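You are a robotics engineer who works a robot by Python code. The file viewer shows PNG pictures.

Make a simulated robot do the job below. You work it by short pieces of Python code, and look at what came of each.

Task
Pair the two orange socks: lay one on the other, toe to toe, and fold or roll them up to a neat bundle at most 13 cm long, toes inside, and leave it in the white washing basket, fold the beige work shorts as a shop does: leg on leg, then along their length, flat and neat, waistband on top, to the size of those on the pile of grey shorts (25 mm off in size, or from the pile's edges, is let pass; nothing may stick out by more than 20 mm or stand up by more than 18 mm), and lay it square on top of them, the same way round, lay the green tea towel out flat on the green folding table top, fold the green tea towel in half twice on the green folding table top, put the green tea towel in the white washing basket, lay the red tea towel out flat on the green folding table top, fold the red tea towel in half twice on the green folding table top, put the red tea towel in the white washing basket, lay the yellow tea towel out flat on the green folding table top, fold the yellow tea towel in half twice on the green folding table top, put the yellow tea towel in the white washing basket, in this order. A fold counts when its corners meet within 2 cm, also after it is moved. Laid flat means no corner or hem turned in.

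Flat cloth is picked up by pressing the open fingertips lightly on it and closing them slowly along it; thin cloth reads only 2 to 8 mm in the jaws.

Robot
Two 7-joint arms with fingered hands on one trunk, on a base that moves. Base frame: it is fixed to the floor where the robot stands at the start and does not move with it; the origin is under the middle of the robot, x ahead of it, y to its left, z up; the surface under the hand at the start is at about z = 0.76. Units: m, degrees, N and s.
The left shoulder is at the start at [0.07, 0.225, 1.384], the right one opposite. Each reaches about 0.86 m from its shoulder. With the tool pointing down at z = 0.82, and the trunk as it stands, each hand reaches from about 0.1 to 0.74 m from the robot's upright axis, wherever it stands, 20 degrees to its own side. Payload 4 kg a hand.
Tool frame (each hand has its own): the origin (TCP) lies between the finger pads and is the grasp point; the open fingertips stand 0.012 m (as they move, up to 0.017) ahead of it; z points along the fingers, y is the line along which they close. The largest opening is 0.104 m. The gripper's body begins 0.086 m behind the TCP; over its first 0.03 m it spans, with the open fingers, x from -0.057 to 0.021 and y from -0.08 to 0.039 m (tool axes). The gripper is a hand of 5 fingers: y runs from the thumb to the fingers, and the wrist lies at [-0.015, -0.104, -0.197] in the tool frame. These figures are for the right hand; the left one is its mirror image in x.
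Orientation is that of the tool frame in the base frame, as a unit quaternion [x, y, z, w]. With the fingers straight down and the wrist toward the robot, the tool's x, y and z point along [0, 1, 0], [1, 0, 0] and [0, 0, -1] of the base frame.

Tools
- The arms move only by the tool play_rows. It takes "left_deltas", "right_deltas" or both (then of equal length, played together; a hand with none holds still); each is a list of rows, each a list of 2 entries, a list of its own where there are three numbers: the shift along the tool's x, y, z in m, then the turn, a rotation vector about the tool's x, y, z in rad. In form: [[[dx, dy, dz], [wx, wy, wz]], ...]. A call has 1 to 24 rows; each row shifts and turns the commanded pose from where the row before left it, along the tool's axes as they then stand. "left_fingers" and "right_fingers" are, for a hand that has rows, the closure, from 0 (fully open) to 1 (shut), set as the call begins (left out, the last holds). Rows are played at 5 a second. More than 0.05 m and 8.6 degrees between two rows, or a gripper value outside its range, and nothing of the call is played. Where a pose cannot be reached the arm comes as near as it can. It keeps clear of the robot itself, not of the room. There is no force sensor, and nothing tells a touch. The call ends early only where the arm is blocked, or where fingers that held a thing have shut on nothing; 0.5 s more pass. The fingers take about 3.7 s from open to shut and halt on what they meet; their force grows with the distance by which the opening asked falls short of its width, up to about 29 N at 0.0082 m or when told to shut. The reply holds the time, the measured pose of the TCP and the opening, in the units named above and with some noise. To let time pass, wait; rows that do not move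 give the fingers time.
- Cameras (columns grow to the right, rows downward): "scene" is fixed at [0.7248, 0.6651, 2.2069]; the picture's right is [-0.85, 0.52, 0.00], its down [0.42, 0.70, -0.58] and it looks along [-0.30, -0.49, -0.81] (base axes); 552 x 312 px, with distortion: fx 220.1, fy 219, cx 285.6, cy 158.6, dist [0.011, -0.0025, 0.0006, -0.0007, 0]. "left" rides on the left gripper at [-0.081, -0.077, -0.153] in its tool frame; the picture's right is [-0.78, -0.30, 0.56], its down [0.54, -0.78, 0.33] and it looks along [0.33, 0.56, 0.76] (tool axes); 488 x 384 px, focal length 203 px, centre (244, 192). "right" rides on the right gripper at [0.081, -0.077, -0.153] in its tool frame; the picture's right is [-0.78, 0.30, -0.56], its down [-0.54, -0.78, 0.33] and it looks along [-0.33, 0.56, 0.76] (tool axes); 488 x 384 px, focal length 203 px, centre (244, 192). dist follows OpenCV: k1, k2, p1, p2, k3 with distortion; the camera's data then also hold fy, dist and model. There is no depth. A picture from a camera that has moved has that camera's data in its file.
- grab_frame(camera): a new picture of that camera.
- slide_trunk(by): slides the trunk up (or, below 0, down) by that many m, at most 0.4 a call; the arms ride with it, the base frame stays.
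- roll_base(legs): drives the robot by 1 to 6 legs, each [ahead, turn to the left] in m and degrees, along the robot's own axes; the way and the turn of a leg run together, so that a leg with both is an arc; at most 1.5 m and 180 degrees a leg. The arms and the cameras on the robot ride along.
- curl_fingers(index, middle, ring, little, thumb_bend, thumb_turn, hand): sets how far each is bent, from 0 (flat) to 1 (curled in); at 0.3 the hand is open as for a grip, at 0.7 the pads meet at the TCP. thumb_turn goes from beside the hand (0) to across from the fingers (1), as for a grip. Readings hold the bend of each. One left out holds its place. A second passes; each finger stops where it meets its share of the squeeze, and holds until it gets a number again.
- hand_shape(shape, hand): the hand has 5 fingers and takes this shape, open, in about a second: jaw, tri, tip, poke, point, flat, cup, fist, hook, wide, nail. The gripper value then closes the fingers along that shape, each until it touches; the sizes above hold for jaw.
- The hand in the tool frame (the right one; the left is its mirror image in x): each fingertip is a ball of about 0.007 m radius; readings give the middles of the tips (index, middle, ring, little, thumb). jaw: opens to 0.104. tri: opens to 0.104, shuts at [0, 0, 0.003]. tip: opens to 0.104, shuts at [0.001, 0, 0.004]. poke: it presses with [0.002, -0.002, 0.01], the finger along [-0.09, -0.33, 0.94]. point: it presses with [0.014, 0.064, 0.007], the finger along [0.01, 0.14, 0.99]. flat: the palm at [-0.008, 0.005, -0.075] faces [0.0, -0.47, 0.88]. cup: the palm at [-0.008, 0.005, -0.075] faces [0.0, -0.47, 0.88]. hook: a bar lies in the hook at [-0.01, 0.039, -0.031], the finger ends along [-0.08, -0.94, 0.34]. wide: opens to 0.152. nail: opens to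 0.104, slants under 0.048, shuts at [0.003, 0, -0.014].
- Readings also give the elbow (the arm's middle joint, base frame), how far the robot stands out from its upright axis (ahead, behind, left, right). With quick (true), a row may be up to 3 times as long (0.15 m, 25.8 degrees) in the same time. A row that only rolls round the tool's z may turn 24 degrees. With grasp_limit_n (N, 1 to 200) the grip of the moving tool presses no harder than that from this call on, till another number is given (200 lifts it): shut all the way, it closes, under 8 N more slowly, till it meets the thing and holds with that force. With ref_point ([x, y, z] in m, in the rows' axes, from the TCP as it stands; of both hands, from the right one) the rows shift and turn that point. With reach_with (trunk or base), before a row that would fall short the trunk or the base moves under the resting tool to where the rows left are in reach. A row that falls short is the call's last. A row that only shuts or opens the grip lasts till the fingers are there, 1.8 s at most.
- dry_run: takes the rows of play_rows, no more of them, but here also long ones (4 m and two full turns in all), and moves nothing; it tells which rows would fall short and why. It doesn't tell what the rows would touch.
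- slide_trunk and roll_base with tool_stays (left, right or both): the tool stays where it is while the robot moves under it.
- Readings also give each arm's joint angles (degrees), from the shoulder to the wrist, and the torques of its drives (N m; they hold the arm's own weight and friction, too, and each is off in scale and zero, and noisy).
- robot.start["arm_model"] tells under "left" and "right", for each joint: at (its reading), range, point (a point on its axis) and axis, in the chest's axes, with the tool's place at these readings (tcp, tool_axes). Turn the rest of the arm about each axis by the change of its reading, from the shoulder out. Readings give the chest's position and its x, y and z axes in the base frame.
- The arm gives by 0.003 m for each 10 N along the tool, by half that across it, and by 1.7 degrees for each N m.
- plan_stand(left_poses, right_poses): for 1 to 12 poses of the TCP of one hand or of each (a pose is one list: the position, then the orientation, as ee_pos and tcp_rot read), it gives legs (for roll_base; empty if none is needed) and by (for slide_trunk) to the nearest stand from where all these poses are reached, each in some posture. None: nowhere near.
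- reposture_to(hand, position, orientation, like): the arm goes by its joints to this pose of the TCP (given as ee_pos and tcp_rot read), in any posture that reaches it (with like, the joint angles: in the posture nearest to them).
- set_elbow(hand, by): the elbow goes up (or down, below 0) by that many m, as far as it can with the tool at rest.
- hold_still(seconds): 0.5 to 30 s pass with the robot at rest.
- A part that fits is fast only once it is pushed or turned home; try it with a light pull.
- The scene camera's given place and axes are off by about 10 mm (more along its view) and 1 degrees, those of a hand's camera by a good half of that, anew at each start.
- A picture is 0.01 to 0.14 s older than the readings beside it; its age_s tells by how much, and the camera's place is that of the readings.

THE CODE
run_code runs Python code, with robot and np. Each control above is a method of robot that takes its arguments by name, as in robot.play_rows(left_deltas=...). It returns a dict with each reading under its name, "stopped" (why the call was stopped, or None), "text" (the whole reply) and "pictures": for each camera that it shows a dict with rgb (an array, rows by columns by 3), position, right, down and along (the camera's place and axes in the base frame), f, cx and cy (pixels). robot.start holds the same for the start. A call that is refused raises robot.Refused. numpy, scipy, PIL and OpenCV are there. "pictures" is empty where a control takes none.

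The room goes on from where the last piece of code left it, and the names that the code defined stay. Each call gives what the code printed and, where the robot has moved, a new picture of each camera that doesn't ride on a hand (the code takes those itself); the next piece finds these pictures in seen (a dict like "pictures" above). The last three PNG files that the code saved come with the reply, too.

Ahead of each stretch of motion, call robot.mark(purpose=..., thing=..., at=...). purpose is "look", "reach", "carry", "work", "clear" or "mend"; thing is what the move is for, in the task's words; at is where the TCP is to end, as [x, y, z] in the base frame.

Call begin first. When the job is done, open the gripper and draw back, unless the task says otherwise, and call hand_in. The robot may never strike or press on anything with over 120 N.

Request:
begin()

```text
The code runs in /workdir/runs/start0.
t: 0.0
left_ee_pos: [0.5076, -0.0155, 1.4634]
left_tcp_rot: [0.707, 0.707, -0.001, 0.0]
left_finger_gap: 0.1036
left_shape: jaw
left_bend: [0.3, 0.3, 0.3, 0.3, 0.3, 0.97]
left_fingertips: [[-0.0058, 0.058, 0.0029], [0.0108, 0.059, 0.004], [0.0281, 0.06, 0.0], [0.0433, 0.0569, -0.0189], [0.0003, -0.0595, 0.0034]]
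left_joint angles: [121.3, 14.2, -78.8, 88.1, 84.1, -99.5, 72.9]
left_joint torques: [15.85, 1.82, 5.71, -2.91, -0.65, 0.26, 0.04]
left_elbow: [0.346, 0.287, 1.556]
right_ee_pos: [0.2438, -0.3683, 1.5294]
right_tcp_rot: [0.706, 0.708, 0.002, -0.001]
right_finger_gap: 0.1036
right_shape: jaw
right_bend: [0.3, 0.3, 0.3, 0.3, 0.3, 0.97]
right_fingertips: [[0.0061, 0.0575, 0.0028], [-0.0106, 0.059, 0.0041], [-0.028, 0.0591, 0.0001], [-0.0434, 0.0563, -0.019], [0.0001, -0.0589, 0.0031]]
right_joint angles: [48.5, 118.7, 14.4, 113.7, -52.7, 100.4, -151.9]
right_joint torques: [-1.31, 5.06, 2.68, -5.77, -0.4, -0.75, 0.04]
right_elbow: [-0.039, -0.512, 1.506]
trunk travel left (down, up): [-0.879, 0.061]
robot x, y, heading: [0.002, -0.0018, 0.4]
stands out: [0.58, 0.27, 0.35, 0.59]
chest position: [0.0003, -0.0002, 1.3839]
chest axes: [[1.0, 0.0, -0.0002], [0.0, 1.0, 0.0001], [0.0002, -0.0001, 1.0]]
at 0 s; pictures: scene
```

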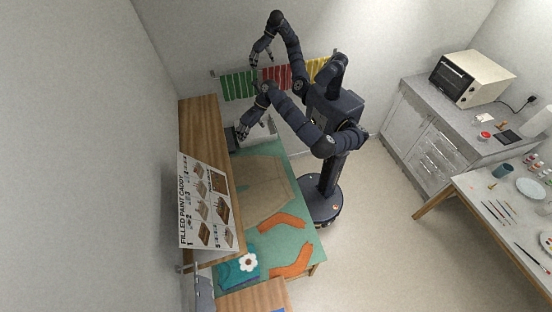

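```python
import numpy as np, cv2
from PIL import Image
print(robot.start.keys())
print(robot.start['arm_model'])
def save(p,name,s=2):
    im=Image.fromarray(p['rgb']); im=im.resize((im.width*s,im.height*s),Image.LANCZOS); im.save(name)
P={}
for c in ['scene','left','right']:
    r=robot.grab_frame(camera=c)
    p=r['pictures'][c]; P[c]=p
    print(c,{k:v for k,v in p.items() if k!='rgb'})
    save(p,c+'.png',3 if c=='scene' else 2)
```

```text
dict_keys(['stopped', 'text', 't', 'left_ee_pos', 'left_tcp_rot', 'left_finger_gap', 'left_shape', 'left_bend', 'left_fingertips', 'left_joint angles', 'left_joint torques', 'left_elbow', 'right_ee_pos', 'right_tcp_rot', 'right_finger_gap', 'right_shape', 'right_bend', 'right_fingertips', 'right_joint angles', 'right_joint torques', 'right_elbow', 'trunk travel left (down, up)', 'robot x, y, heading', 'stands out', 'chest position', 'chest axes', 'pictures', 'arm_model'])
{'left': {'at': [121.26, 14.16, -78.82, 88.06, 84.13, -99.46, 72.91], 'range': [[-66.0, 170.0], [-23.0, 147.0], [-147.0, 147.0], [2.0, 144.0], [-164.0, 164.0], [-115.0, 115.0], [-172.0, 172.0]], 'point': [[0.0698, 0.1552, 0.0001], [0.0698, 0.2252, 0.0], [0.1518, 0.2494, 0.0499], [0.3453, 0.2869, 0.1719], [0.375, 0.199, 0.2123], [0.4029, 0.0003, 0.277], [0.4359, 0.0002, 0.2331]], 'axis': [[0.0, -1.0, 0.0001], [-0.519, 0.0001, 0.8547], [-0.8288, -0.2447, -0.5032], [0.5497, -0.1881, -0.8139], [-0.1325, 0.9424, -0.3073], [-0.7642, -0.2945, -0.5738], [-0.6008, 0.0017, 0.7994]], 'slides': [False, False, False, False, False, False, False], 'tcp': [0.5071, -0.0151, 0.0797], 'tool_axes': [[0.0005, 1.0, -0.0018], [1.0, -0.0005, -0.0012], [-0.0012, -0.0018, -1.0]]}, 'right': {'at': [48.54, 118.67, 14.43, 113.73, -52.67, 100.37, -151.91], 'range': [[-66.0, 170.0], [-23.0,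 147.0], [-147.0, 147.0], [2.0, 144.0], [-164.0, 164.0], [-115.0, 115.0], [-172.0, 172.0]], 'point': [[0.0698, -0.1548, 0.0001], [0.0698, -0.2248, 0.0001], [0.0342, -0.3117, 0.0316], [-0.0394, -0.5119, 0.1224], [0.0156, -0.4811, 0.2016], [0.1382, -0.3836, 0.3426], [0.1714, -0.3834, 0.2988]], 'axis': [[0.0, -1.0, 0.0001], [-0.662, -0.0001, -0.7495], [-0.3596, -0.8773, 0.3178], [-0.8018, 0.4647, 0.3757], [0.5817, 0.4626, 0.6691], [-0.3772, 0.8822, -0.282], [0.6042, 0.0036, -0.7969]], 'slides': [False, False, False, False, False, False, False], 'tcp': [0.2432, -0.3678, 0.1457], 'tool_axes': [[-0.0022, 1.0, 0.0028], [1.0, 0.0022, 0.0029], [0.0029, 0.0028, -1.0]]}}
scene {'position': array([0.7248, 0.6651, 2.2069]), 'right': array([-0.8533,  0.5213,  0.    ]), 'down': array([ 0.4248,  0.6953, -0.5797]), 'along': array([-0.3022, -0.4947, -0.8148]), 'f': 220.1, 'cx': 285.6, 'cy': 158.6, 'fy': 219.0, 'dist': array([ 0.011 , -0.0025,  0.0006, -0.0007,  0.    ]), 'model': 'radial', 'age_s': 0.067}
left {'position': array([ 0.4306, -0.0967,  1.6166]), 'right': array([-0.2977, -0.777 , -0.5546]), 'down': array([-0.7776,  0.5345, -0.3313]), 'along': array([ 0.5538,  0.3326, -0.7633]), 'f': 203.2, 'cx': 244.0, 'cy': 192.0, 'age_s': 0.02}
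right {'position': array([ 0.1666, -0.2873,  1.6817]), 'right': array([ 0.2971, -0.7768,  0.5552]), 'down': array([-0.7751, -0.5358, -0.3349]), 'along': array([ 0.5577, -0.3309, -0.7612]), 'f': 203.2, 'cx': 244.0, 'cy': 192.0, 'age_s': 0.048}
at 0 s; pictures: scene.png, left.png, right.png
```

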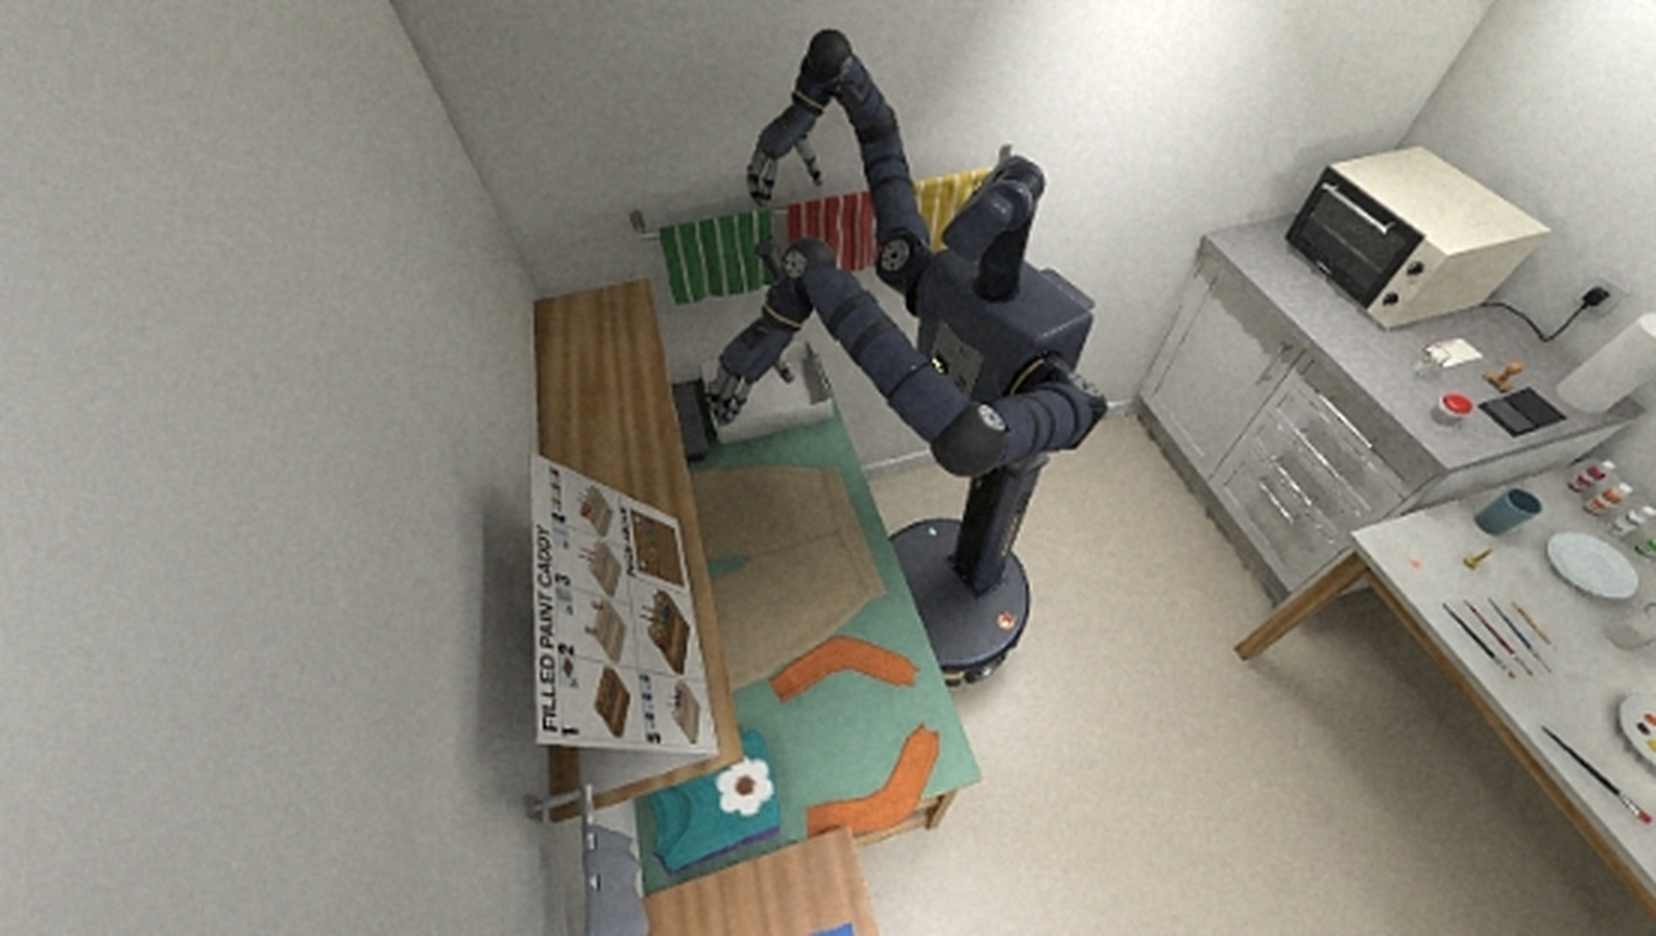

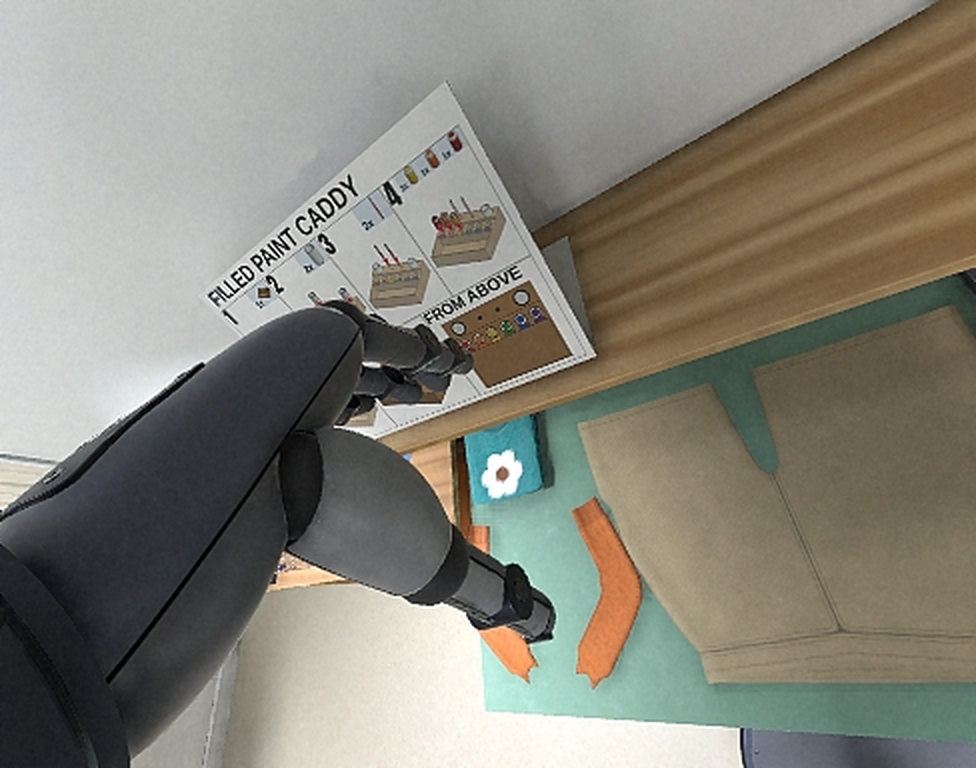

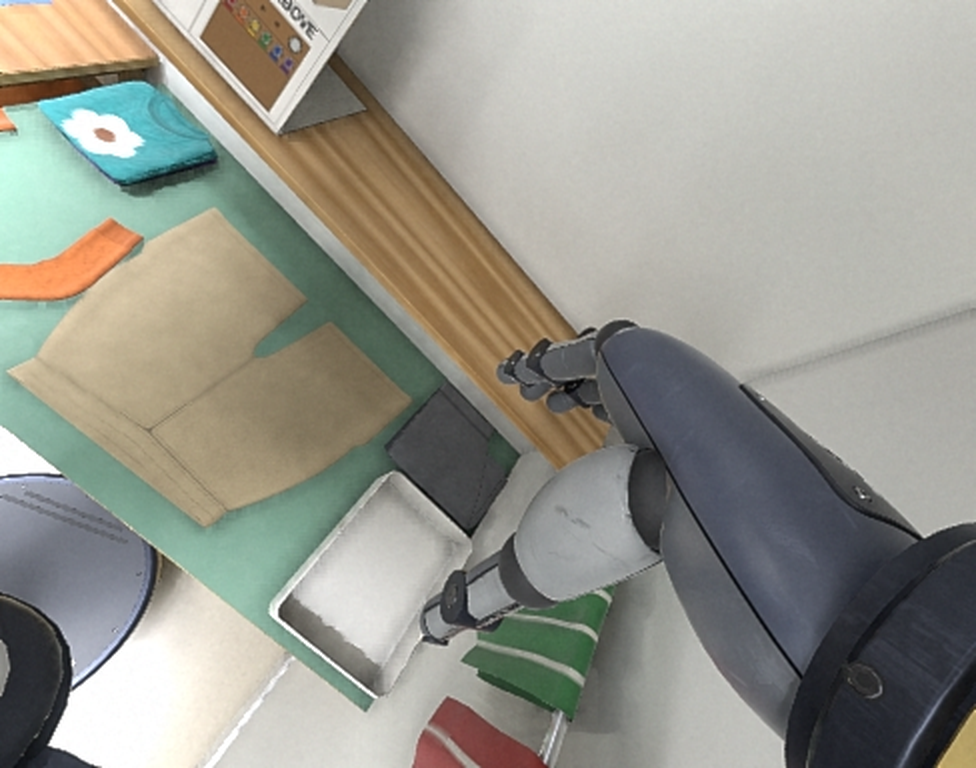

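```python
from scipy.spatial.transform import Rotation as Rot
np.set_printoptions(precision=4,suppress=True,linewidth=160)
def proj(p,X):
    X=np.asarray(X,float); d=X-p['position']
    x=d@p['right']; y=d@p['down']; z=d@p['along']
    z=np.where(z<1e-3,np.nan,z)
    x=x/z; y=y/z
    if 'dist' in p and p.get('dist') is not None:
        k1,k2,p1,p2,k3=p['dist']; r2=x*x+y*y; f=1+k1*r2+k2*r2**2+k3*r2**3
        x,y=x*f+2*p1*x*y+p2*(r2+2*x*x), y*f+p1*(r2+2*y*y)+2*p2*x*y
    return np.stack([p['cx']+p['f']*x,p['cy']+p.get('fy',p['f'])*y],-1)
def ray(p,u,v):
    x=(u-p['cx'])/p['f']; y=(v-p['cy'])/p.get('fy',p['f'])
    if p.get('dist') is not None:
        xy=cv2.undistortPoints(np.array([[[x,y]]],float),np.eye(3),np.array(p['dist'],float))[0,0]; x,y=xy
    d=p['along']+x*p['right']+y*p['down']; return d/np.linalg.norm(d)
def bp(p,u,v,z=0.76):
    d=ray(p,u,v); return p['position']+d*(z-p['position'][2])/d[2]
def tri(*obs):
    A=np.zeros((3,3)); b=np.zeros(3)
    for p,u,v in obs:
        d=ray(p,u,v); M=np.eye(3)-np.outer(d,d); A+=M; b+=M@p['position']
    X=np.linalg.solve(A,b)
    return X,[round(float(np.linalg.norm(np.cross(X-p['position'],ray(p,u,v)))),4) for p,u,v in obs]
def ortho(p,xr=(0.1,1.0),yr=(-0.8,0.9),z=0.76,res=0.001,grid=0.1,name=None):
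    # up = +x, left = +y
    xs=np.arange(xr[1],xr[0],-res); ys=np.arange(yr[1],yr[0],-res)
    X,Y=np.meshgrid(xs,ys,indexing='ij')
    uv=np.nan_to_num(proj(p,np.stack([X,Y,np.full_like(X,z)],-1)),nan=-100).astype(np.float32)
    im=cv2.remap(np.ascontiguousarray(p['rgb']),uv[...,0]-0.5,uv[...,1]-0.5,cv2.INTER_CUBIC)
    if grid:
        ov=im.copy()
        for x in np.arange(np.ceil(xr[0]/grid-1e-6)*grid,xr[1]+1e-6,grid):
            r=int(round((xr[1]-x)/res)); cv2.line(ov,(0,r),(im.shape[1],r),(255,255,0),1)
        for y in np.arange(np.ceil(yr[0]/grid-1e-6)*grid,yr[1]+1e-6,grid):
            c=int(round((yr[1]-y)/res)); cv2.line(ov,(c,0),(c,im.shape[0]),(255,255,0),1)
        im=cv2.addWeighted(im,0.65,ov,0.35,0)
        for x in np.arange(np.ceil(xr[0]/grid-1e-6)*grid,xr[1]+1e-6,grid):
            r=int(round((xr[1]-x)/res)); cv2.putText(im,'%.2f'%x,(2,r-2),0,0.45,(255,0,255),1)
        for y in np.arange(np.ceil(yr[0]/grid-1e-6)*grid,yr[1]+1e-6,grid):
            c=int(round((yr[1]-y)/res)); cv2.putText(im,'%.2f'%y,(c+2,14),0,0.45,(255,0,255),1)
    if name: Image.fromarray(im).save(name)
    return im
P0=dict(P)
for c in P: ortho(P[c],res=0.00125,name='o_'+c+'.png')
```

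```text
at 0 s; pictures: o_scene.png, o_left.png, o_right.png
```

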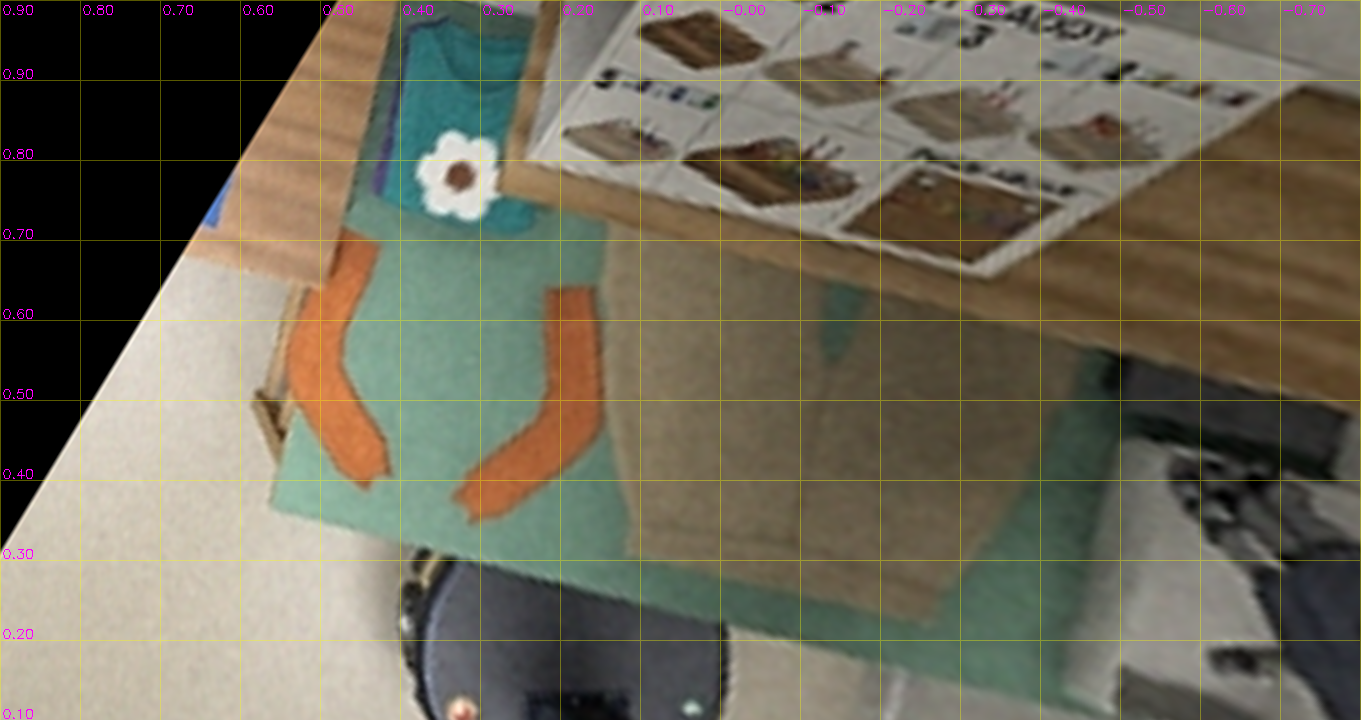

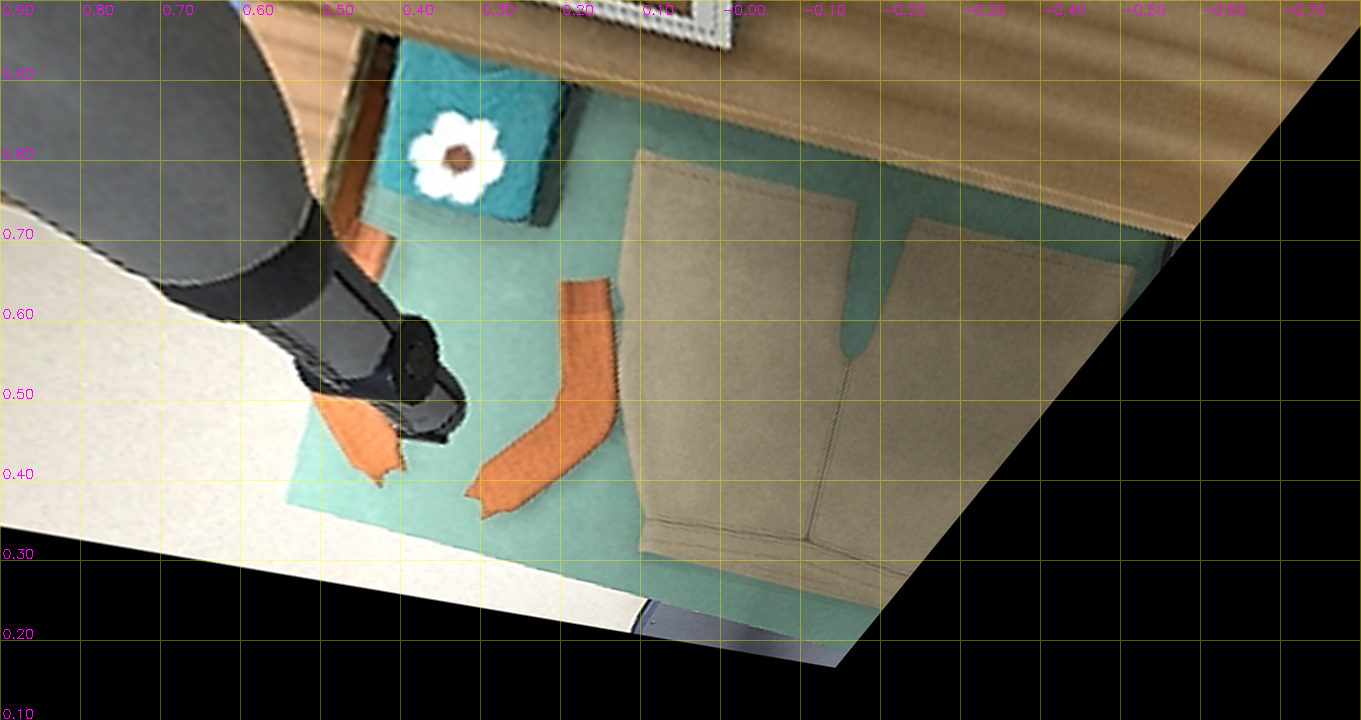

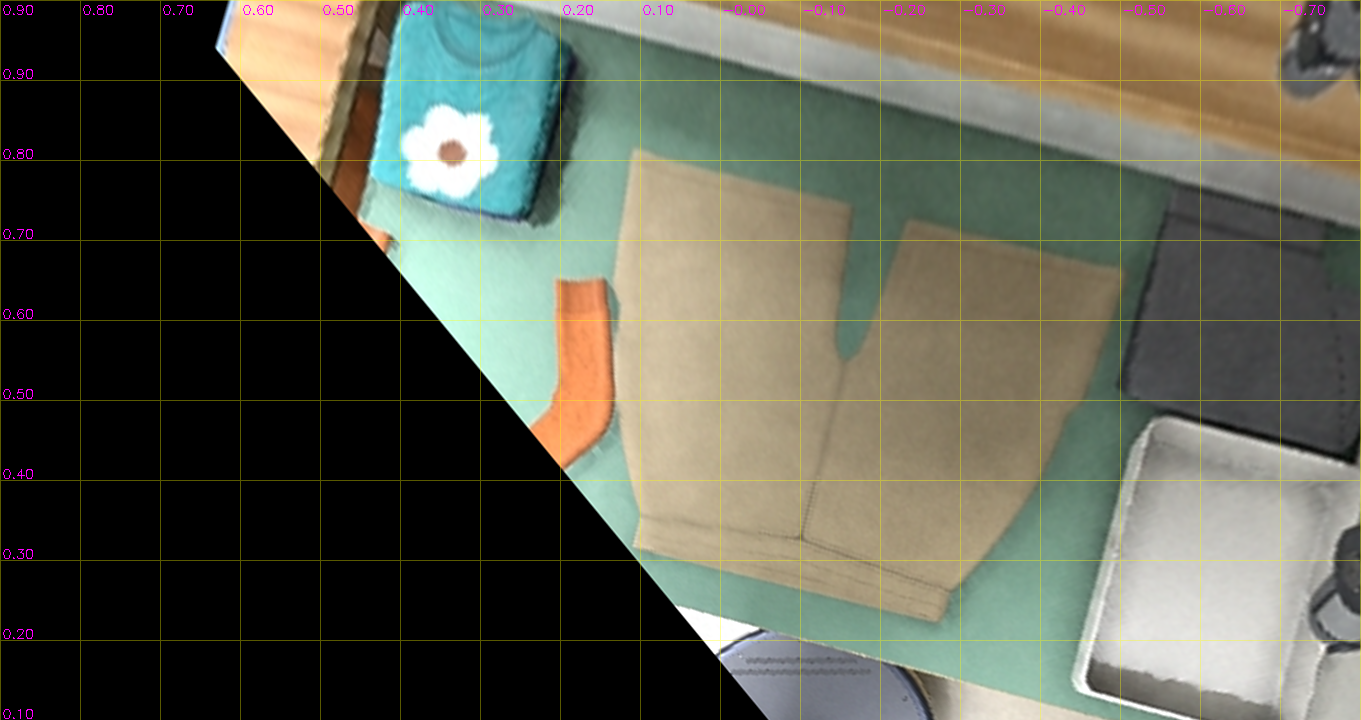

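```python
S,L,R=P['scene'],P['left'],P['right']
print('poster br',tri((S,677/3,518/3),(L,596/2,355/2),(R,279/2,134/2)), tri((L,596/2,355/2),(R,279/2,134/2)))
print('poster tr',tri((S,532/3,454/3),(L,447/2,82/2)))
print('shorts hem corner L',tri((L,579/2,423/2),(R,216/2,208/2)))
print('shorts hem in L',tri((L,709/2,383/2),(R,306/2,299/2)))
print('shorts hem in R',tri((L,753/2,369/2),(R,332/2,322/2)))
print('shorts hem out R',tri((L,951/2,307/2),(R,411/2,401/2)))
print('shorts waist L',tri((L,709/2,683/2),(R,8/2,371/2),(S,886/3,594/3)),tri((L,709/2,683/2),(R,8/2,371/2)))
print('waist mid',tri((L,841/2,631/2),(R,150/2,430/2)))
print('flower',tri((L,502/2,474/2),(R,105/2,135/2)))
def crop(p,x0,y0,x1,y1,s,name):
    im=Image.fromarray(p['rgb']).crop((x0,y0,x1,y1)).resize(((x1-x0)*s,(y1-y0)*s),Image.BICUBIC); im.save(name)
crop(S,190,30,370,170,7,'a.png')
crop(R,110,170,330,384,5,'b.png')
crop(S,190,150,350,312,7,'c.png')
```

```text
poster br (array([ 0.6805, -0.0513,  1.1881]), [0.0101, 0.0062, 0.004]) (array([ 0.6869, -0.0533,  1.1865]), [0.001, 0.001])
poster tr (array([ 0.8258, -0.0846,  1.4509]), [0.011, 0.011])
shorts hem corner L (array([0.8074, 0.098 , 0.773 ]), [0.0027, 0.0027])
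shorts hem in L (array([ 0.7403, -0.1655,  0.7695]), [0.0051, 0.0051])
shorts hem in R (array([ 0.723 , -0.2413,  0.772 ]), [0.0033, 0.0033])
shorts hem out R (array([ 0.6543, -0.5039,  0.7762]), [0.0062, 0.0062])
shorts waist L (array([0.3127, 0.1106, 0.7508]), [0.0066, 0.0073, 0.0076]) (array([0.3152, 0.0975, 0.7829]), [0.0011, 0.0011])
waist mid (array([ 0.327 , -0.1058,  0.7779]), [0.0012, 0.0012])
flower (array([0.7883, 0.3136, 0.791 ]), [0.0012, 0.0012])
at 0 s; pictures: a.png, b.png, c.png
```

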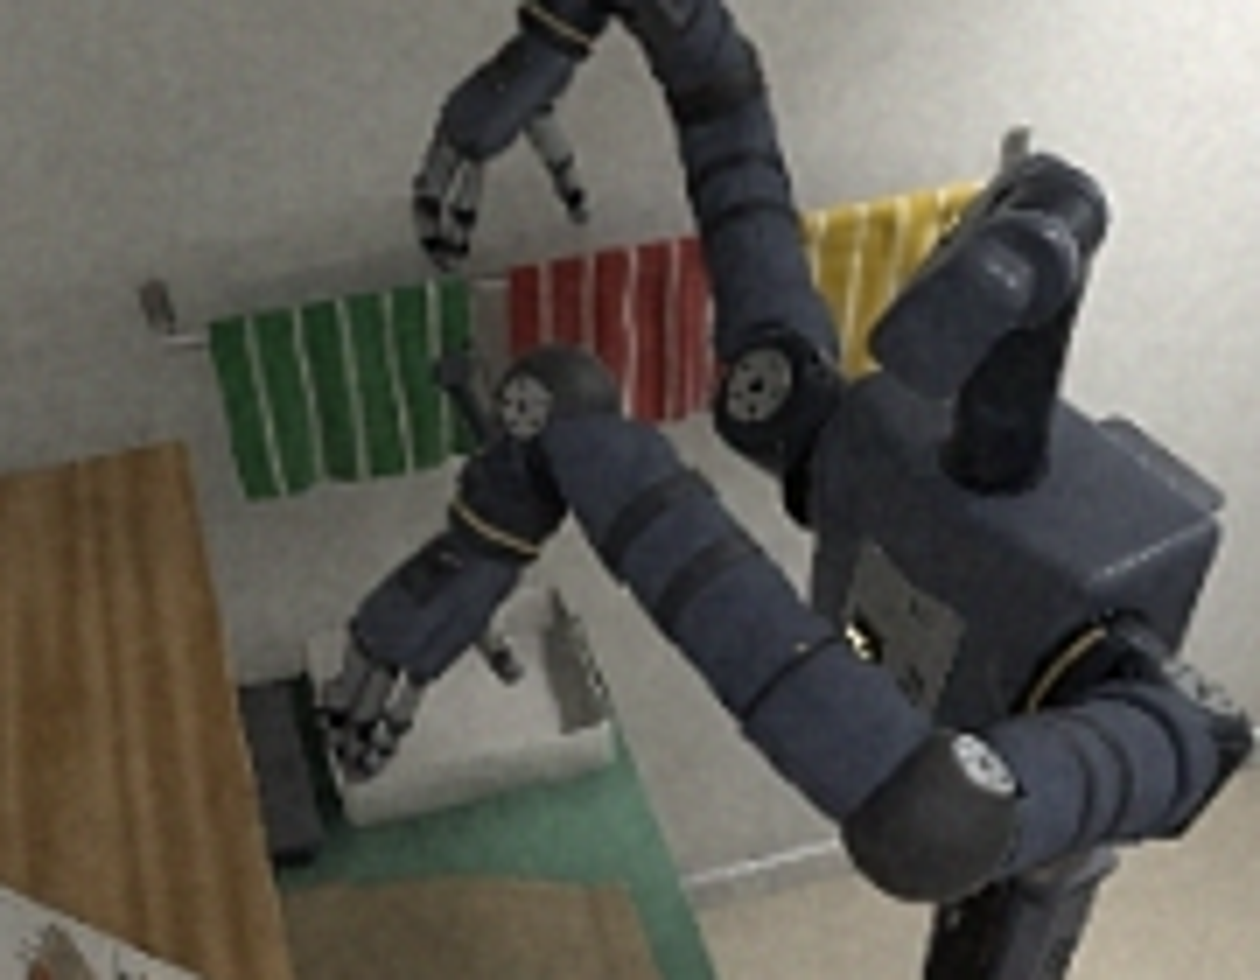

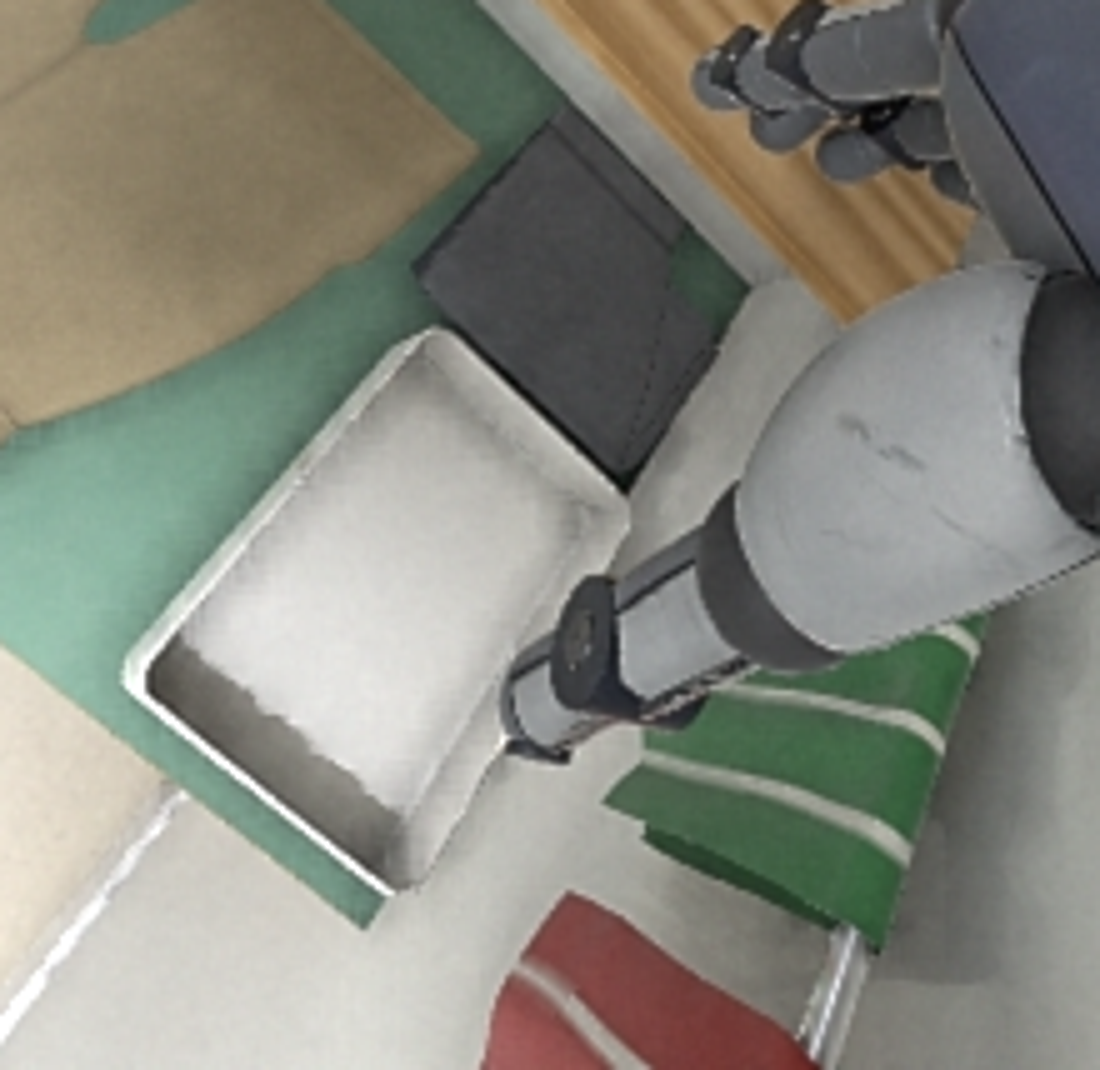

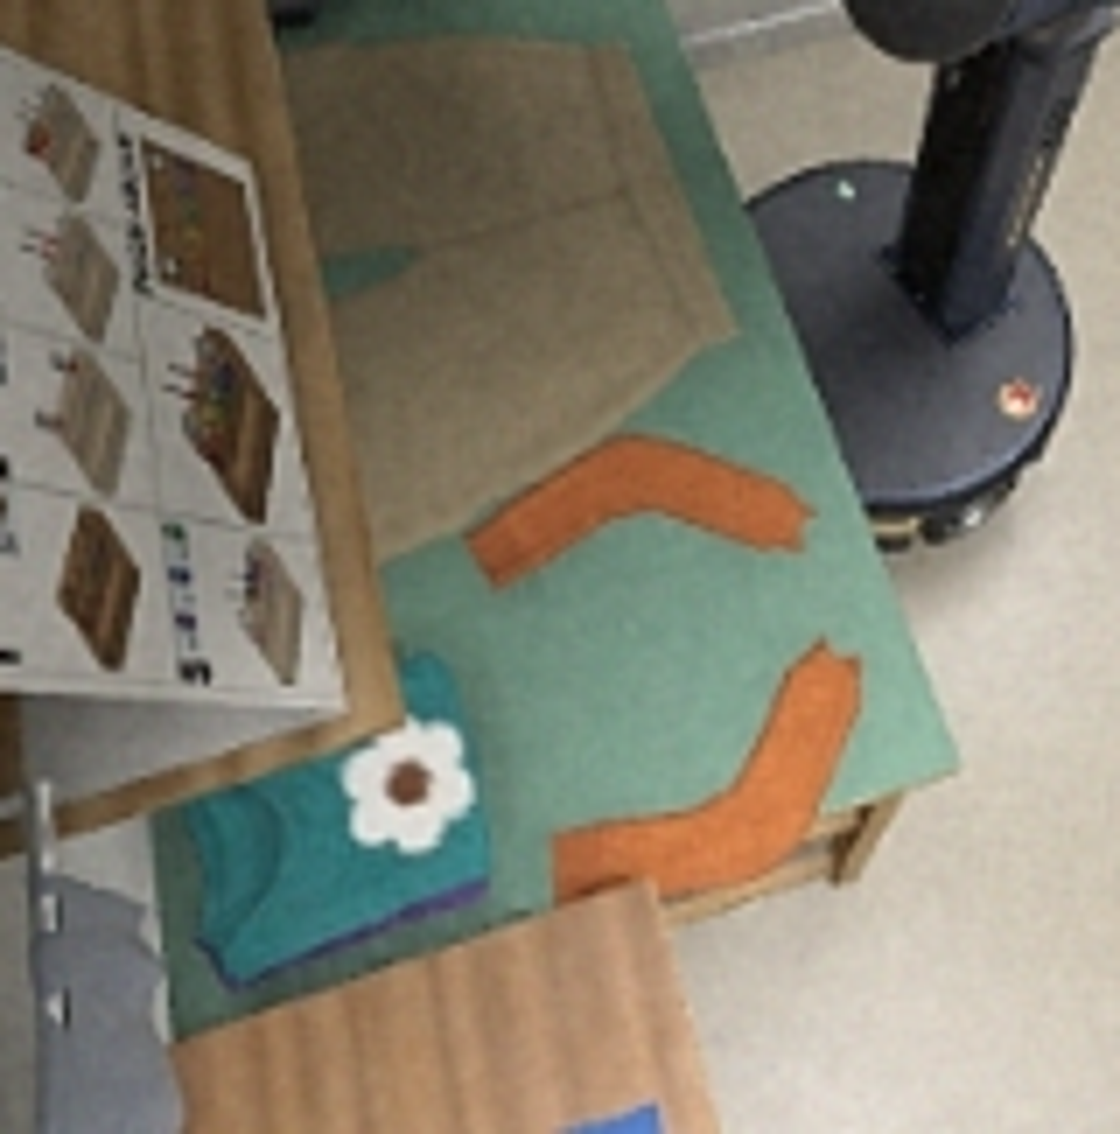

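```python
a=bp(L,486/2,710/2); b=bp(R,366/2,711/2); print(a,b,np.degrees(np.arctan2(*(a-b)[:2])))
TH=np.radians(-14.3)
RT=Rot.from_euler('z',TH).as_matrix()
def T2B(q): return np.asarray(q,float)@RT.T
def B2T(X): return np.asarray(X,float)@RT
def bpt(p,u,v,z=0.76): return B2T(bp(p,u,v,z))
def trit(*o):
    X,e=tri(*o); return B2T(X),e
def ortho(p,xr=(0.1,1.0),yr=(-0.8,0.9),z=0.76,res=0.001,grid=0.1,name=None):
    xs=np.arange(xr[1],xr[0],-res); ys=np.arange(yr[1],yr[0],-res)
    X,Y=np.meshgrid(xs,ys,indexing='ij')
    uv=np.nan_to_num(proj(p,T2B(np.stack([X,Y,np.full_like(X,z)],-1))),nan=-100).astype(np.float32)
    im=cv2.remap(np.ascontiguousarray(p['rgb']),uv[...,0]-0.5,uv[...,1]-0.5,cv2.INTER_CUBIC)
    if grid:
        ov=im.copy()
        gx=np.arange(np.ceil(xr[0]/grid-1e-6)*grid,xr[1]+1e-6,grid); gy=np.arange(np.ceil(yr[0]/grid-1e-6)*grid,yr[1]+1e-6,grid)
        for x in gx:
            r=int(round((xr[1]-x)/res)); cv2.line(ov,(0,r),(im.shape[1],r),(255,255,0),1)
        for y in gy:
            c=int(round((yr[1]-y)/res)); cv2.line(ov,(c,0),(c,im.shape[0]),(255,255,0),1)
        im=cv2.addWeighted(im,0.7,ov,0.3,0)
        for x in gx:
            r=int(round((xr[1]-x)/res)); cv2.putText(im,'%.2f'%x,(2,r-2),0,0.45,(255,0,255),1)
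        for y in gy:
            c=int(round((yr[1]-y)/res)); cv2.putText(im,'%.2f'%y,(c+2,14),0,0.45,(255,0,255),1)
    if name: Image.fromarray(im).save(name)
    return im
for c in P: ortho(P[c],xr=(0.15,0.95),yr=(-0.75,0.75),res=0.001,name='o_'+c+'.png')
# shelf edge
for z in (1.15,1.17,1.19):
    print(z,bpt(S,742/3,760/3,z),bpt(S,650/3,280/3,z),bpt(L,976/2,262/2,z),bpt(L,400/2,447/2,z),bpt(R,560/2,467/2,z),bpt(R,125/2,0,z),bpt(S,535/3,300/3,z))
print('towel corner top',trit((S,190+470/7,30+281/7),(R,110+880/5,170+950/5)))
print('green low corner',trit((S,190+478/7,30+455/7),(R,110+603/5,170+803/5)))
```

```text
[0.3734 0.5419 0.76  ] [ 0.0472 -0.6944  0.76  ] 14.783284446675
1.15 [0.6356 0.5562 1.15  ] [ 0.6311 -0.6206  1.15  ] [ 0.6532 -0.2088  1.15  ] [0.6683 0.4752 1.15  ] [ 0.6547 -0.5633  1.15  ] [0.6723 0.3819 1.15  ] [ 0.9051 -0.625   1.15  ]
1.17 [0.6338 0.5613 1.17  ] [ 0.6293 -0.5933  1.17  ] [ 0.6441 -0.1993  1.17  ] [0.6586 0.4554 1.17  ] [ 0.6388 -0.551   1.17  ] [0.6558 0.3586 1.17  ] [ 0.8981 -0.5976  1.17  ]
1.19 [0.6319 0.5663 1.19  ] [ 0.6276 -0.566   1.19  ] [ 0.635  -0.1898  1.19  ] [0.6488 0.4356 1.19  ] [ 0.6229 -0.5388  1.19  ] [0.6392 0.3353 1.19  ] [ 0.8912 -0.5702  1.19  ]
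towel corner top (array([ 0.3149, -0.6112,  1.2941]), [0.0075, 0.0075])
green low corner (array([ 0.3283, -0.5989,  1.0826]), [0.0028, 0.0028])
at 0 s; pictures: o_scene.png, o_left.png, o_right.png
```

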